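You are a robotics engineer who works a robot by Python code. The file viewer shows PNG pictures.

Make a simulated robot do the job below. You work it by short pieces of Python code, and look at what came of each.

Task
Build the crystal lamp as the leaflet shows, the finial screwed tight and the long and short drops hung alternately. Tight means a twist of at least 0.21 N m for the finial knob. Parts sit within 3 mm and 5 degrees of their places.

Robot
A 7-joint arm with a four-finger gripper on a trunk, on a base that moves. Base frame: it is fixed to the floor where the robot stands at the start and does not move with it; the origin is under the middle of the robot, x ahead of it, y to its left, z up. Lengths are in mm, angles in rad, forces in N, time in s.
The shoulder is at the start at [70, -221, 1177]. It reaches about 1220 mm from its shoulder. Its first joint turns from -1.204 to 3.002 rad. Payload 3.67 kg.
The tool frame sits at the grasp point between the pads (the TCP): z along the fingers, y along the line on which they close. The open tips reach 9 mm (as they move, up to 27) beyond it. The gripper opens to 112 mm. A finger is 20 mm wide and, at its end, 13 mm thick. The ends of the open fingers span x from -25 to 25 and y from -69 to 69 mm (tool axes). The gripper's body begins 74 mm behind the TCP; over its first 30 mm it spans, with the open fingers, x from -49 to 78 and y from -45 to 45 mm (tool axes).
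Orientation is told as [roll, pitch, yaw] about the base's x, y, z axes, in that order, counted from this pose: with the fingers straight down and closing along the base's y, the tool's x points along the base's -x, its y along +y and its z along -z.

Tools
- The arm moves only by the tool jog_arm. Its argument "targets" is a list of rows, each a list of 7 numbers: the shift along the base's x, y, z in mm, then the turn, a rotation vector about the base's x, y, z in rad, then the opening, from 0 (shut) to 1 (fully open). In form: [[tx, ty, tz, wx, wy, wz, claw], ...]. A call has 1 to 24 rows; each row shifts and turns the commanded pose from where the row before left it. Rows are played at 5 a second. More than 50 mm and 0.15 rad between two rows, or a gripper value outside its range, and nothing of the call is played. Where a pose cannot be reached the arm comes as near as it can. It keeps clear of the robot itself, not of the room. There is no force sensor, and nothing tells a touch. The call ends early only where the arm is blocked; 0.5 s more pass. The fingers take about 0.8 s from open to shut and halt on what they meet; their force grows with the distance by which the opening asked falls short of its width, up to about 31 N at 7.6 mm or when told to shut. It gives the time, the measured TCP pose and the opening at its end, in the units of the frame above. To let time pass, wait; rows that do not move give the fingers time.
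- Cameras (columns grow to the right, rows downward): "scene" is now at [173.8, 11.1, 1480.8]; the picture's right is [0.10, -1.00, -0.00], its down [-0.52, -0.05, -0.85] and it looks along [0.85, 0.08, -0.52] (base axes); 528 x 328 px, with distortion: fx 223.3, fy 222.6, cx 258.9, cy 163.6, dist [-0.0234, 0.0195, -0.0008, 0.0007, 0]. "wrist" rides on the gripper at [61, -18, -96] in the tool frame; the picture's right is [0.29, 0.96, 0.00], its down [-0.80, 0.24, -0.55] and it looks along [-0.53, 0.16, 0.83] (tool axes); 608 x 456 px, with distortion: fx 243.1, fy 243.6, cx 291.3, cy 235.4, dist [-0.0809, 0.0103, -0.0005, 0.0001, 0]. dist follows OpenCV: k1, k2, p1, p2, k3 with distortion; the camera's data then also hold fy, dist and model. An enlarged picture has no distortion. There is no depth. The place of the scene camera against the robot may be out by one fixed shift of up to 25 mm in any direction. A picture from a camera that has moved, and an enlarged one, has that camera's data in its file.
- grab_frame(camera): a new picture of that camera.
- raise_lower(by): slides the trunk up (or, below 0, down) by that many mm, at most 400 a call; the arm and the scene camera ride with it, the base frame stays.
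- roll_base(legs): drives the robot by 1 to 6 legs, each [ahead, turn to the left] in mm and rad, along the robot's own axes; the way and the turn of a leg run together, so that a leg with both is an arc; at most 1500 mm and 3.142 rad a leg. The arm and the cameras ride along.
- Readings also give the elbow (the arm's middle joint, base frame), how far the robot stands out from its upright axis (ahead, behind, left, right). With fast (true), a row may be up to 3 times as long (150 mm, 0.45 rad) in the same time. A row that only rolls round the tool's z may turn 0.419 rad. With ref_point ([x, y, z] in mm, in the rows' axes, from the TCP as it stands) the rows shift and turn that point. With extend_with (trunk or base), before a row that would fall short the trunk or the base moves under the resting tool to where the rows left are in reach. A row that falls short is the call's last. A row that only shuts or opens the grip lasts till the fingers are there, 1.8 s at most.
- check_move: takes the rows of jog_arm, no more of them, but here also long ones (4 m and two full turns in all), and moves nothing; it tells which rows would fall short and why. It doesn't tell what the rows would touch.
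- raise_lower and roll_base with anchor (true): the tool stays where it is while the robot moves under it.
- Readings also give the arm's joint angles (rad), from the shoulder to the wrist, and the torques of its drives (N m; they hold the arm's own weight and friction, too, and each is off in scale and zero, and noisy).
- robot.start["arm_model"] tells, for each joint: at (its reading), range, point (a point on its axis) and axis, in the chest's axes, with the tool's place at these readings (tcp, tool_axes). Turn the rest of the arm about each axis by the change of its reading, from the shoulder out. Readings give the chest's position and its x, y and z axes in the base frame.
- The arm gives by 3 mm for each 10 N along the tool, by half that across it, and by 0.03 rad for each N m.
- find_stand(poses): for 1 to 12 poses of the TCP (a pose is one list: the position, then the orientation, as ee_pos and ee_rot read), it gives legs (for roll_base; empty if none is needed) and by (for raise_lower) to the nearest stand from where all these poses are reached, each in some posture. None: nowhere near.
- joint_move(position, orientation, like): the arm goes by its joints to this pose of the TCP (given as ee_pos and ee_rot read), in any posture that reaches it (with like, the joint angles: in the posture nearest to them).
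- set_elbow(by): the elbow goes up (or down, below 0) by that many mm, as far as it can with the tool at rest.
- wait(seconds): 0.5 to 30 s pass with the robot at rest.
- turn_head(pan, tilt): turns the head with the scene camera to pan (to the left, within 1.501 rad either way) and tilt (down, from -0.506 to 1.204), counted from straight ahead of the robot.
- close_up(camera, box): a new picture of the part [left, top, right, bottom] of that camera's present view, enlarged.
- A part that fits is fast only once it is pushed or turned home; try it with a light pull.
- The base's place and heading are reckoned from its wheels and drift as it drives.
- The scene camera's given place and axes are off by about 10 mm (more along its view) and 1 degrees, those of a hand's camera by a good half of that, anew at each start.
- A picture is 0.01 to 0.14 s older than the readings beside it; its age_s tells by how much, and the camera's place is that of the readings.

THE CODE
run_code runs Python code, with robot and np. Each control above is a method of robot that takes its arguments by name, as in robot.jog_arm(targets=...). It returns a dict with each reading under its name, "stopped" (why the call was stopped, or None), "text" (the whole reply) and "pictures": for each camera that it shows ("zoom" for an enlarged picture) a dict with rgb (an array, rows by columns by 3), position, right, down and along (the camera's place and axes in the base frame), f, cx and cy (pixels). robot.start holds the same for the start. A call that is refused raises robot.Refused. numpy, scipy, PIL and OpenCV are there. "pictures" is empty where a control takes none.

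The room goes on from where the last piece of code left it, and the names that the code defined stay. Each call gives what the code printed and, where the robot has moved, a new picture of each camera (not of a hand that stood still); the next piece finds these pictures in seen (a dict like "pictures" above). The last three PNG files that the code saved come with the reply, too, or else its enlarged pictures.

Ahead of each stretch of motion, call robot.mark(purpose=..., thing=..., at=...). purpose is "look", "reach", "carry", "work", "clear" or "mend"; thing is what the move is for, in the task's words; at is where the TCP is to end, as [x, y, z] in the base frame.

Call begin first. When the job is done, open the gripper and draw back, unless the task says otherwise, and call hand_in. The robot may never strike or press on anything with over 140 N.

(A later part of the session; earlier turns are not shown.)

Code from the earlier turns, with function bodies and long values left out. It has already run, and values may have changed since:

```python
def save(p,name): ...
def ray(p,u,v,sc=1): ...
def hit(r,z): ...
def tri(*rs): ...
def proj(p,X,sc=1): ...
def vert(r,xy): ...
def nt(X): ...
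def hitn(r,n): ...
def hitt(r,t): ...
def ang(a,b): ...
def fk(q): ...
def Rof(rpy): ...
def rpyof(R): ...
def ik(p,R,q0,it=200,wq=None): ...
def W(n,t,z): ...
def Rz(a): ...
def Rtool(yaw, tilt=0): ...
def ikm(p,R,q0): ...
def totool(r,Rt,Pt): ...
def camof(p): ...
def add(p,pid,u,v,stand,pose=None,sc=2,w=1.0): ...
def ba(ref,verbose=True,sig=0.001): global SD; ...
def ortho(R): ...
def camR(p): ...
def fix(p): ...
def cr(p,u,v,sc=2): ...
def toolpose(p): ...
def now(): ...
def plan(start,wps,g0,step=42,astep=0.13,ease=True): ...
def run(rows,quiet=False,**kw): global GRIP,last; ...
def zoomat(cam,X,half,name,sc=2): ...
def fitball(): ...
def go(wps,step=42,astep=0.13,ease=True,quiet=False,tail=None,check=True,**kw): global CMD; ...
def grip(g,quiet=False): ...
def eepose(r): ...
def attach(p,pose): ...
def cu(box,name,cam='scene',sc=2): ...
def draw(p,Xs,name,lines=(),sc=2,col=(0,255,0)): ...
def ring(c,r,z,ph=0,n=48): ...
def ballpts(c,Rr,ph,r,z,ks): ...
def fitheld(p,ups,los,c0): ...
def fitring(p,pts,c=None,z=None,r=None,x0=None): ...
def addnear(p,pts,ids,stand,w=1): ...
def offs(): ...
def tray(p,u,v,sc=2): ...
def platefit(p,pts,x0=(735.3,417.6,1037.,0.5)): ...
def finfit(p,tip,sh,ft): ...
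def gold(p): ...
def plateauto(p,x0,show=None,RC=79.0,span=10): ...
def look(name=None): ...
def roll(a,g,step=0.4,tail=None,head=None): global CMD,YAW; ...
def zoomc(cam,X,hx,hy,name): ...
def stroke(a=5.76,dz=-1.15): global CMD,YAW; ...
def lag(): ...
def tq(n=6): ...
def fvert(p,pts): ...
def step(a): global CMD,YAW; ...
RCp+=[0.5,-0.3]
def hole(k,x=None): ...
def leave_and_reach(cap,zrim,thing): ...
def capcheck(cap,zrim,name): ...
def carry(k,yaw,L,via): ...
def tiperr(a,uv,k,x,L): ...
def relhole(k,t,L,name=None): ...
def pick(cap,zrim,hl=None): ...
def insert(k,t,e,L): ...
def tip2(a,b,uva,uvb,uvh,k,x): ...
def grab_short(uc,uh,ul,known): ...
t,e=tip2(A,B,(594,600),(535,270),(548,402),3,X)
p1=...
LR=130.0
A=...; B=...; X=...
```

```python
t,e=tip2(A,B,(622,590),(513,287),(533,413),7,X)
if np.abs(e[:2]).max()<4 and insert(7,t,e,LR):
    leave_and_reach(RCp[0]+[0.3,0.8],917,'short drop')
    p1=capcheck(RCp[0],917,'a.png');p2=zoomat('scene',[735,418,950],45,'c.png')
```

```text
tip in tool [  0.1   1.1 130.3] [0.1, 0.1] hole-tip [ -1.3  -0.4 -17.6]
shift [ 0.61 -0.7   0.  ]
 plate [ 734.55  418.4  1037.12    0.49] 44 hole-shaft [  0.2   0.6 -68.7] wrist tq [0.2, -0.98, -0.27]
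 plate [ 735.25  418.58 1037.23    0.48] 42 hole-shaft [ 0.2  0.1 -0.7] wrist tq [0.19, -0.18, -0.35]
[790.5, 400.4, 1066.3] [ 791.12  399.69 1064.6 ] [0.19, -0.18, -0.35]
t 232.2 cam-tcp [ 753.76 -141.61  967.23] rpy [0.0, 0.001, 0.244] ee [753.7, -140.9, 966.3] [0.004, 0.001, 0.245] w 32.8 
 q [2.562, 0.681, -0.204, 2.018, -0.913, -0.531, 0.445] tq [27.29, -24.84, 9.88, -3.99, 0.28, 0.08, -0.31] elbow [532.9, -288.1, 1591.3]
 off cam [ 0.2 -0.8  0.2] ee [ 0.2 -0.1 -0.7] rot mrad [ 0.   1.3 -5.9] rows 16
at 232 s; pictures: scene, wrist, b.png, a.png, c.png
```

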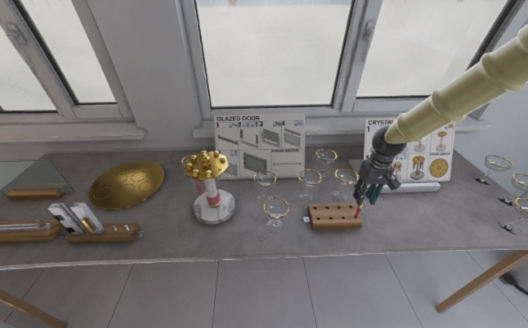

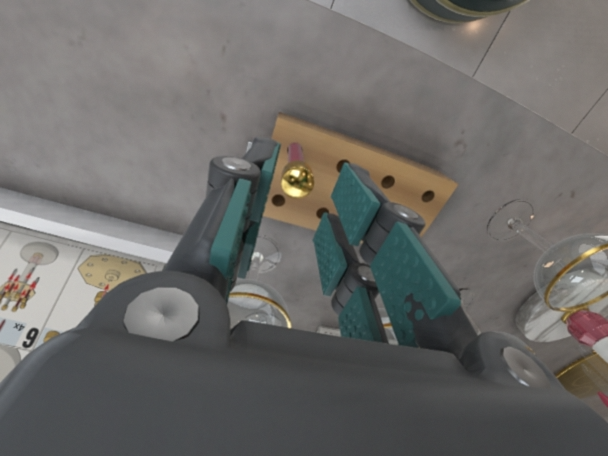

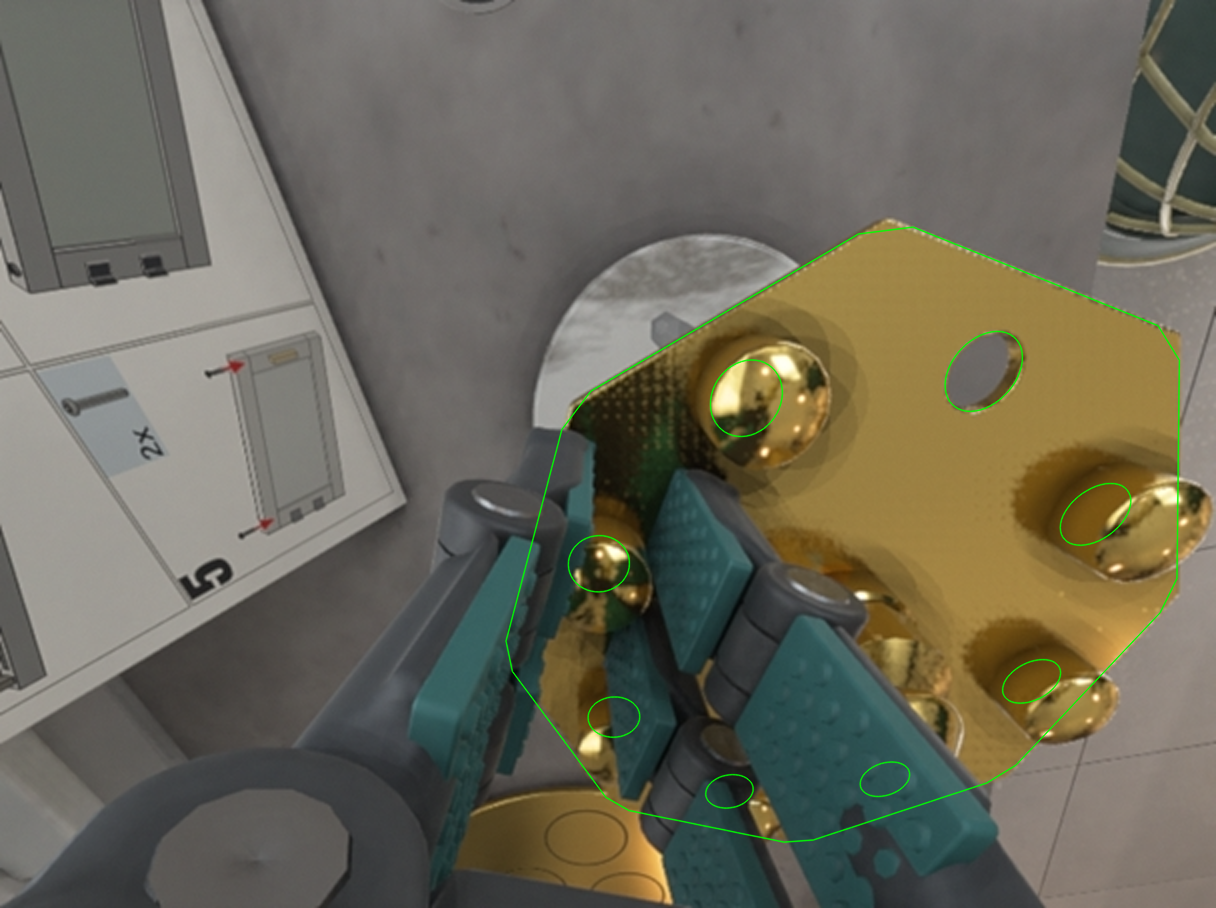

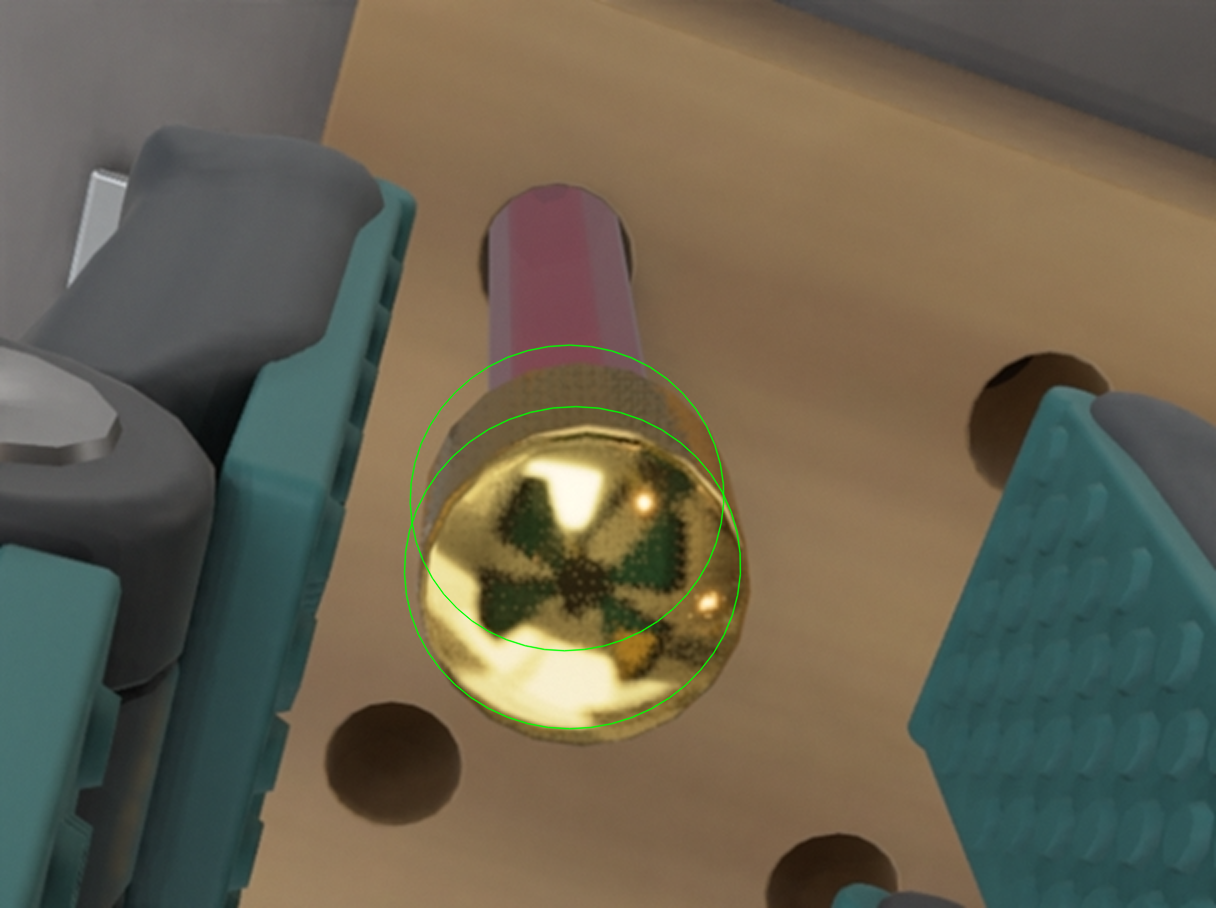

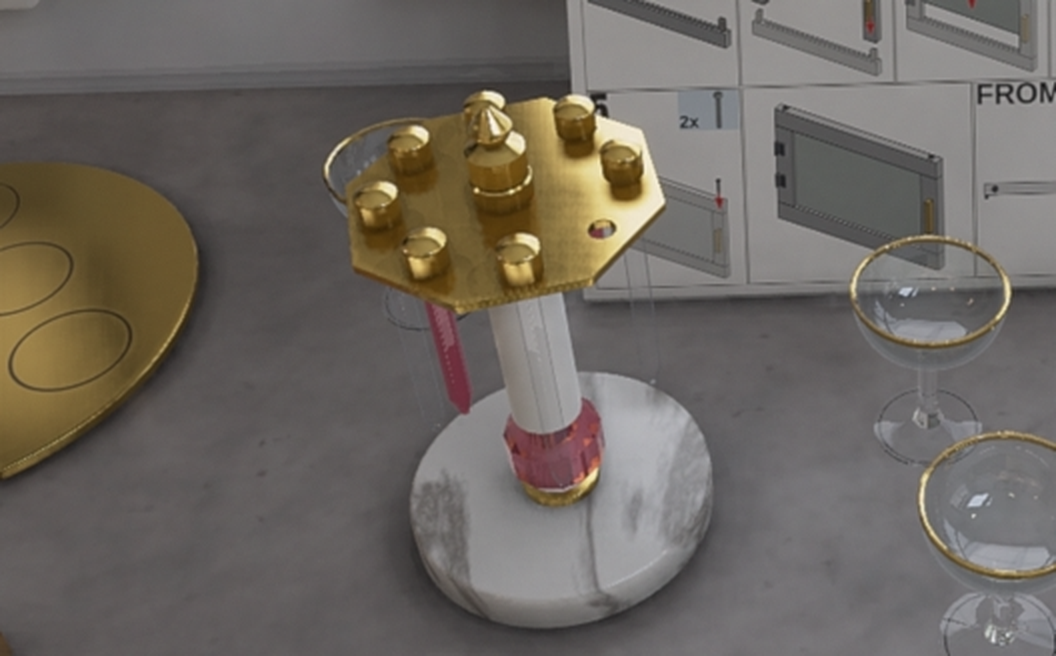

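```python
if grab_short((584,584),(556,262),(393,762),[803.8,-129.7]): A,B,X=carry(5,0.485-np.pi/4,LR,[722,300])
```

```text
[ 753.46 -140.59] [ 753.52 -140.48] [-0.62 -0.26]
grip err [ 0.  -1.3 -0.5]
width 18.2
t 238.1 cam-tcp [ 715.12  360.2  1182.4 ] rpy [-0.0, -0.003, -0.308] ee [715.8, 361.4, 1180.9] [0.002, -0.004, -0.309] w 18.2 
 q [2.525, -0.01, 0.342, 1.682, -0.248, -0.881, 1.192] tq [38.02, 5.48, 6.22, -12.12, 0.31, -0.16, -0.37] elbow [458.2, 64.7, 1680.7]
 off cam [-2.9 -2.1  2.1] ee [-2.2 -0.9  0.6] rot mrad [-1.1 -3.2 -7.2] rows 17
plate [ 735.33  419.01 1035.64    0.48] 53 0.25599835426048717 hole-tip(nominal) [  1.5   2.1 -15.3]
at 238 s; pictures: scene, wrist, a.png, b.png
```

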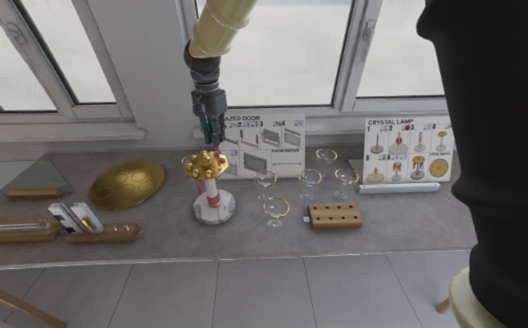

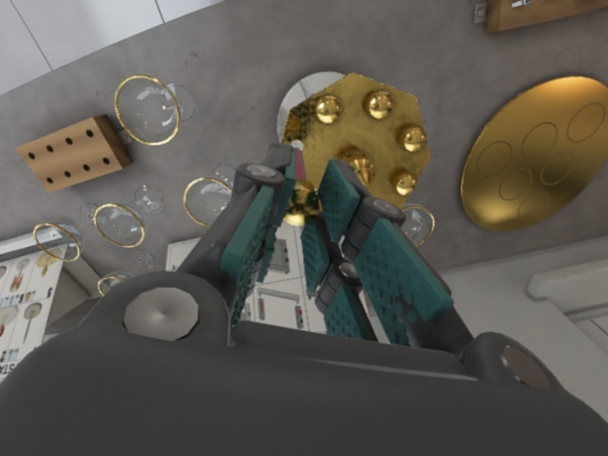

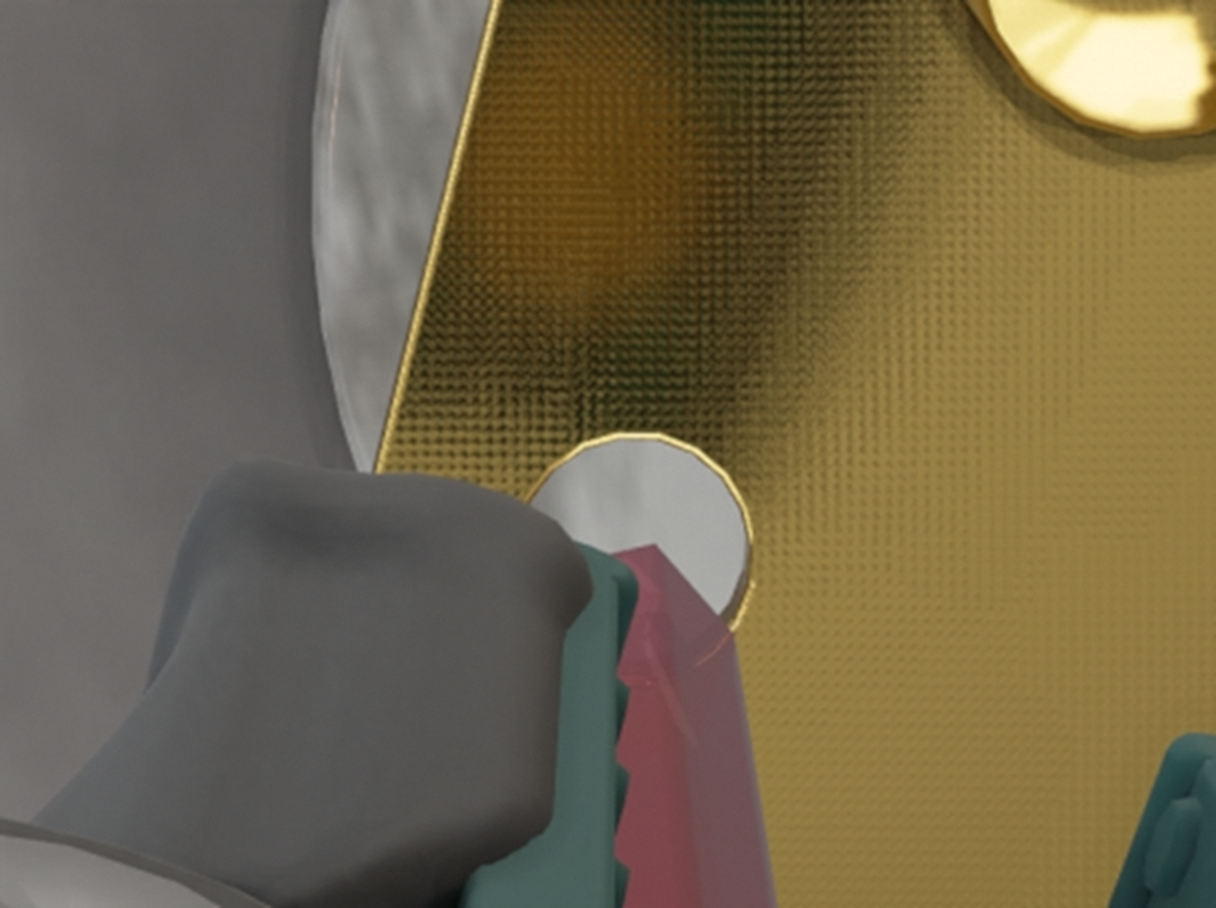

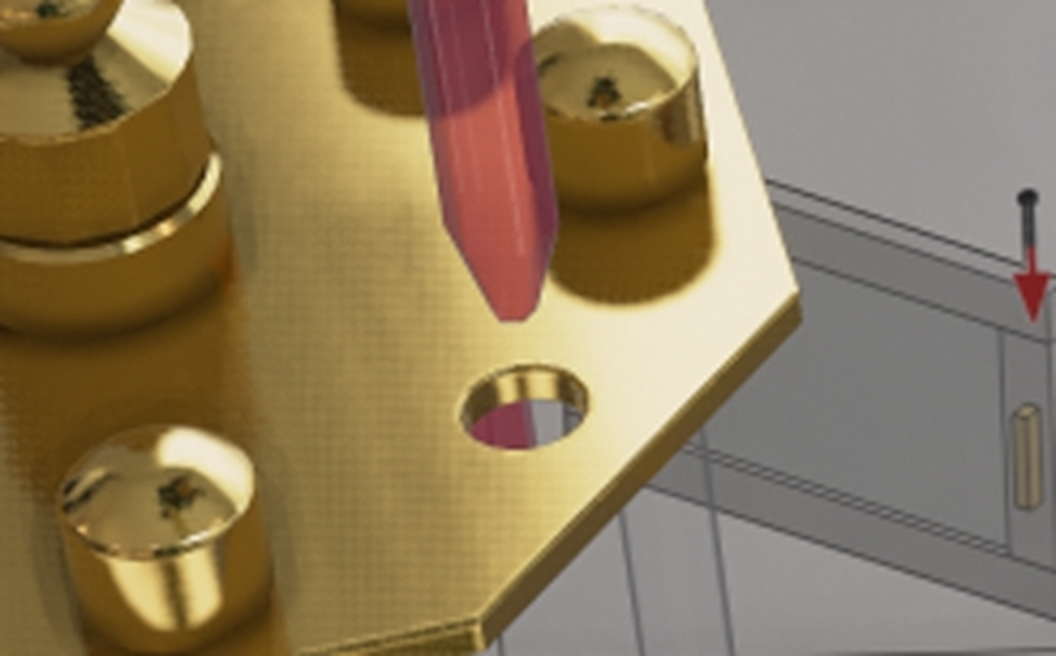

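```python
t,e=tip2(A,B,(617,602),(514,311),(524,407),5,X)
print(t,e)
if np.abs(e[:2]).max()<4: insert(5,t,e,LR)
```

```text
tip in tool [ -0.5   1.  130.4] [0.1, 0.1] hole-tip [  1.    1.1 -14.8]
[ -0.51   1.04 130.43] [  0.95   1.12 -14.83]
shift [-1.04 -0.62  0.  ]
 plate [ 735.66  418.33 1036.61    0.49] 53 hole-shaft [  0.5   0.1 -73.1] wrist tq [0.46, -0.51, -0.61]
 plate [ 735.57  417.44 1038.4     0.49] 31 hole-shaft [ 0.7 -0.8  0.2] wrist tq [0.22, -1.04, -0.2]
[717.0, 362.5, 1066.6] [ 717.43  361.54 1064.6 ] [0.22, -1.04, -0.2]
at 241 s; pictures: scene, wrist, b.png
```

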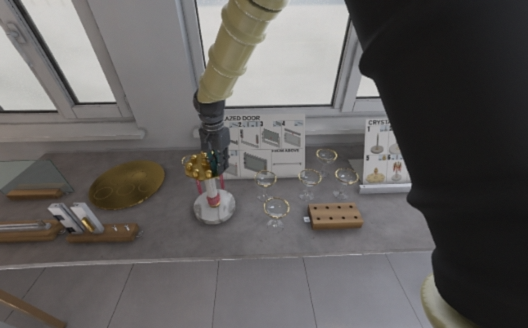

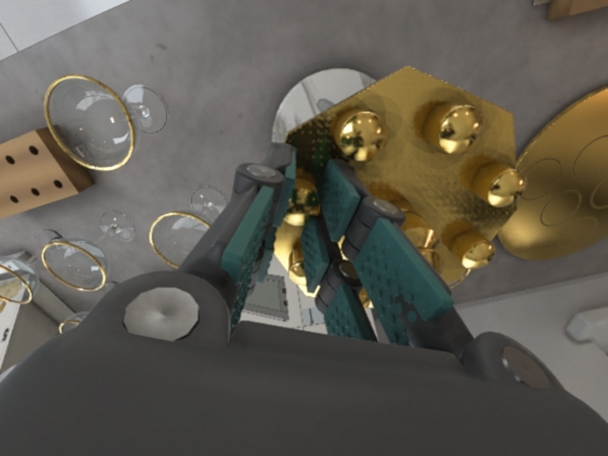

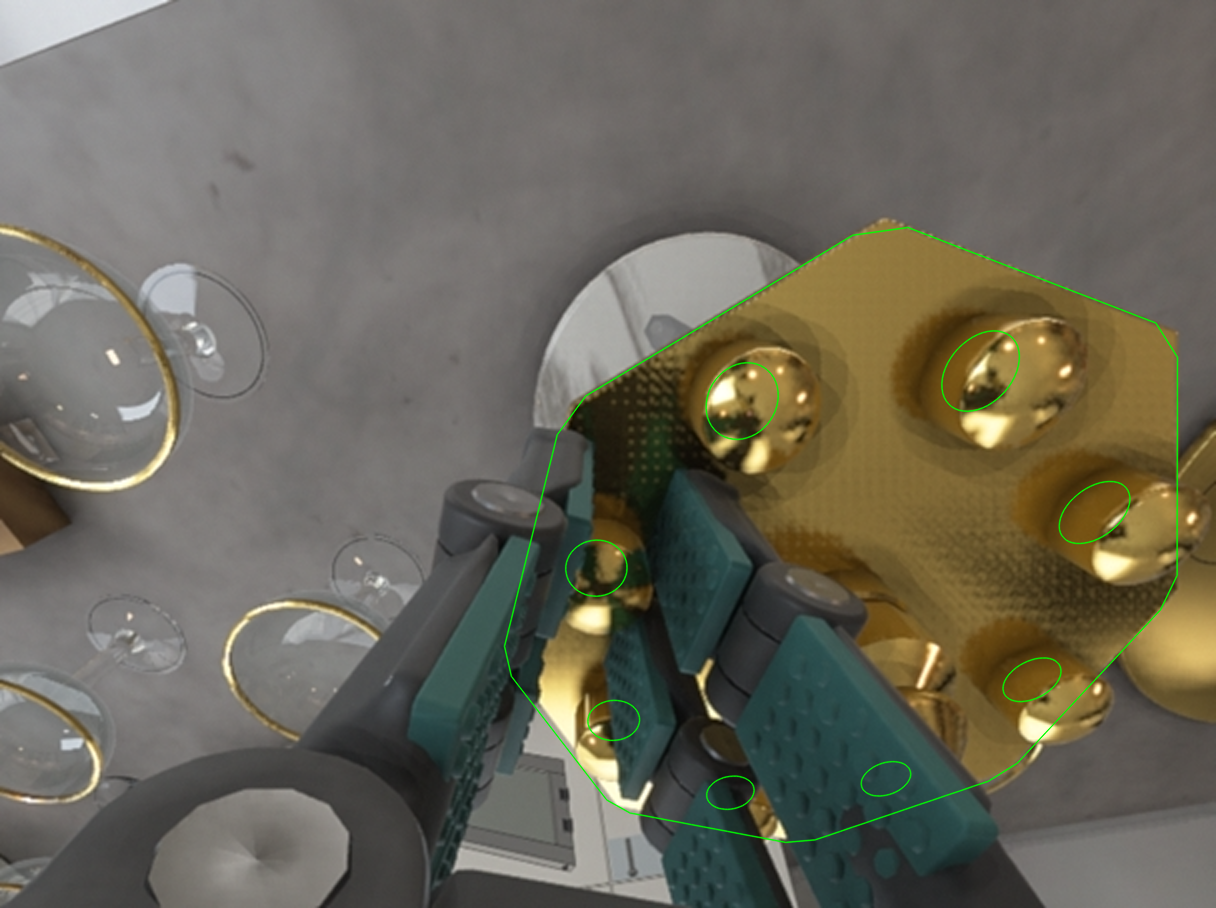

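```python
robot.mark(purpose='clear',thing='short drop',at=[660,240,1200])
grip(0.25)
go([([717.4,361.5,1135],None,0.25),([660,240,1200],None,1.0)])
```

```text
t 241.4 cam-tcp [ 717.04  360.1  1067.22] rpy [-0.001, 0.003, -0.31] ee [717.6, 361.2, 1066.0] [0.002, 0.001, -0.308] w 28.1 
 q [2.386, -0.044, 0.305, 1.709, -0.269, -0.71, 1.206] tq [39.53, 4.24, 4.96, -9.78, 0.11, -0.12, -0.46] elbow [496.5, 99.3, 1628.9]
t 243.3 cam-tcp [ 659.71  239.63 1199.57] rpy [-0.001, -0.001, -0.308] ee [659.3, 240.8, 1199.3] [0.0, -0.001, -0.306] w 111.8 
 q [2.717, 0.106, 0.274, 1.979, -0.293, -0.796, 1.162] tq [29.86, -0.17, 5.64, -10.73, 0.32, 0.0, -0.38] elbow [408.9, -28.5, 1731.0]
 off cam [-0.3 -0.4 -0.4] ee [-0.7  0.8 -0.7] rot mrad [-1.5 -1.  -7.7] rows 7
at 243 s; pictures: scene, wrist
```

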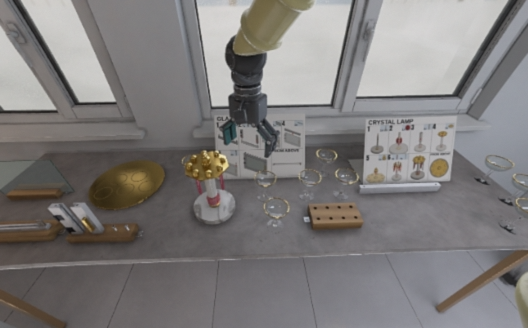

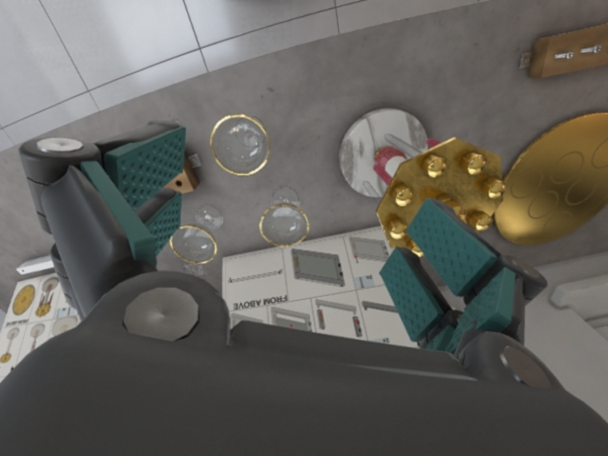

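```python
from PIL import Image
r=robot.close_up(camera='scene',box=[165,140,260,230]); Image.fromarray(r['pictures']['zoom']['rgb']).save('a.png')
r=robot.close_up(camera='wrist',box=[330,100,520,260]); Image.fromarray(r['pictures']['zoom']['rgb']).save('b.png')
r=robot.close_up(camera='scene',box=[355,110,462,190]); Image.fromarray(r['pictures']['zoom']['rgb']).save('c.png')
```

```text
at 243 s; pictures: a.png, b.png, c.png
```

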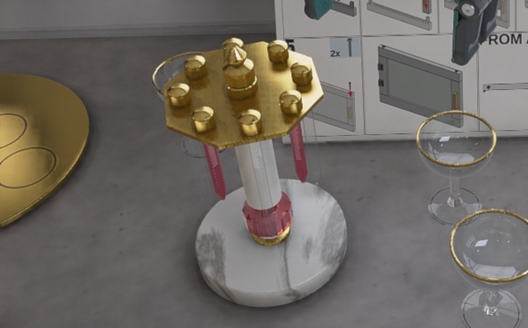

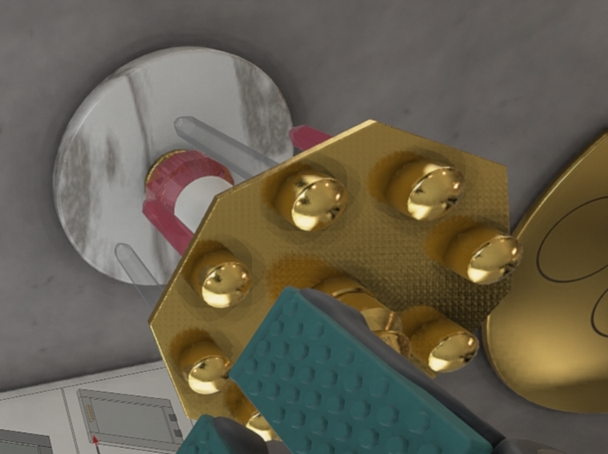

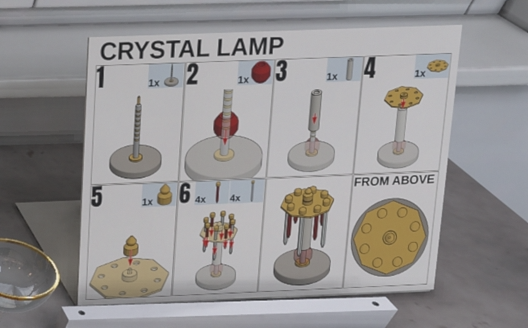

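```python
r=robot.close_up(camera='scene',box=[178,146,238,186]); im=Image.fromarray(r['pictures']['zoom']['rgb']); im.resize((im.width*2,im.height*2),Image.LANCZOS).save('a.png')
r=robot.close_up(camera='scene',box=[180,175,250,226]); im=Image.fromarray(r['pictures']['zoom']['rgb']); im.resize((im.width*2,im.height*2),Image.LANCZOS).save('b.png')
```

```text
at 243 s; pictures: a.png, b.png
```

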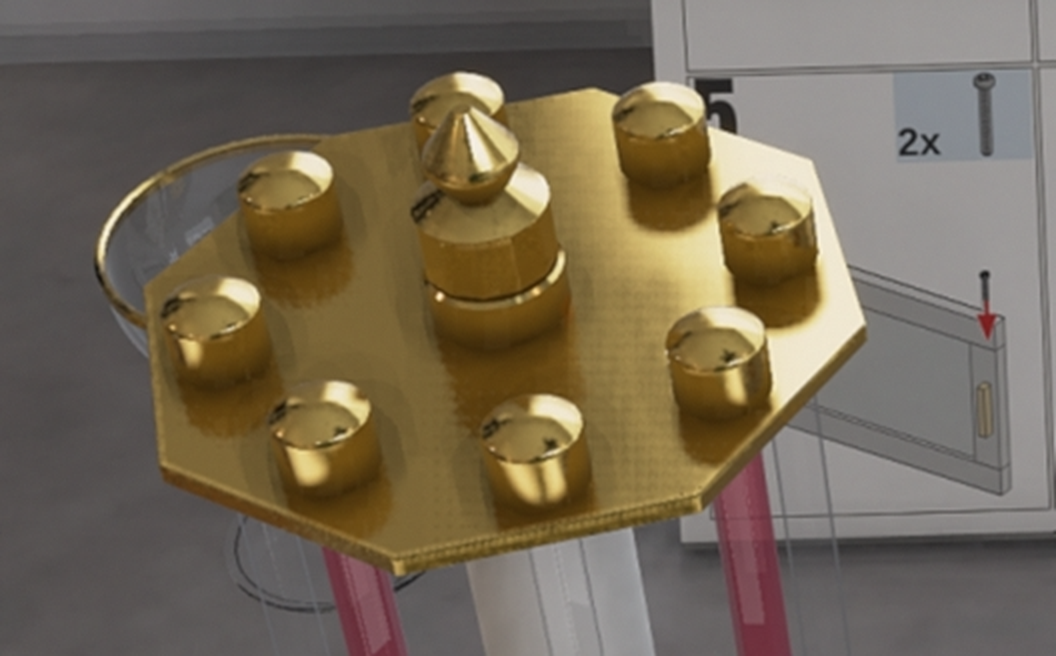

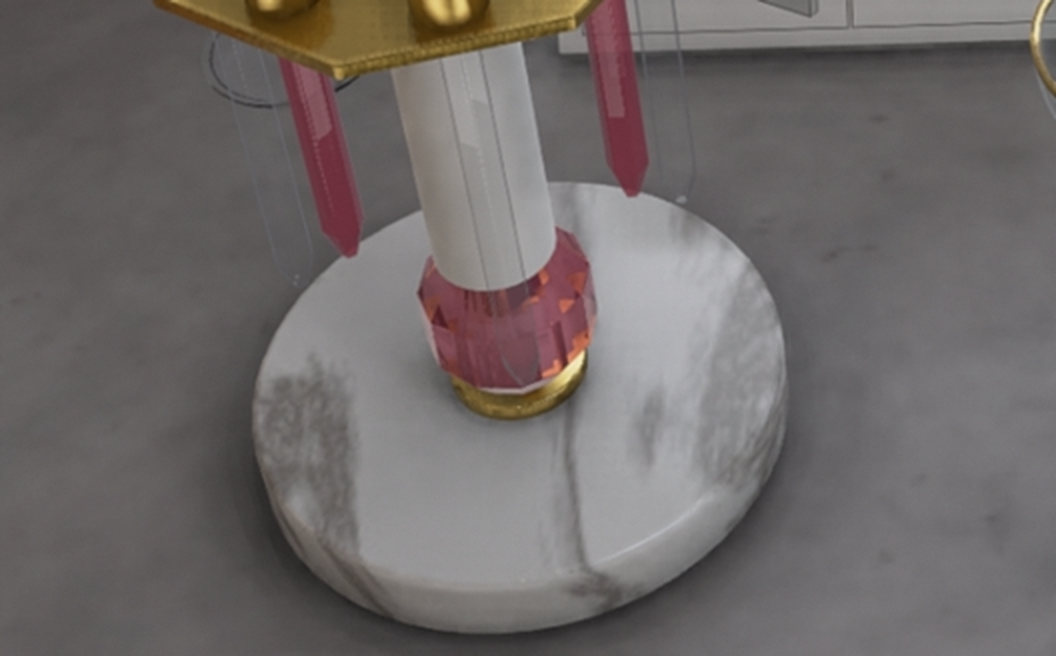

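Request:
hand_in()

```text
Handed in.
```

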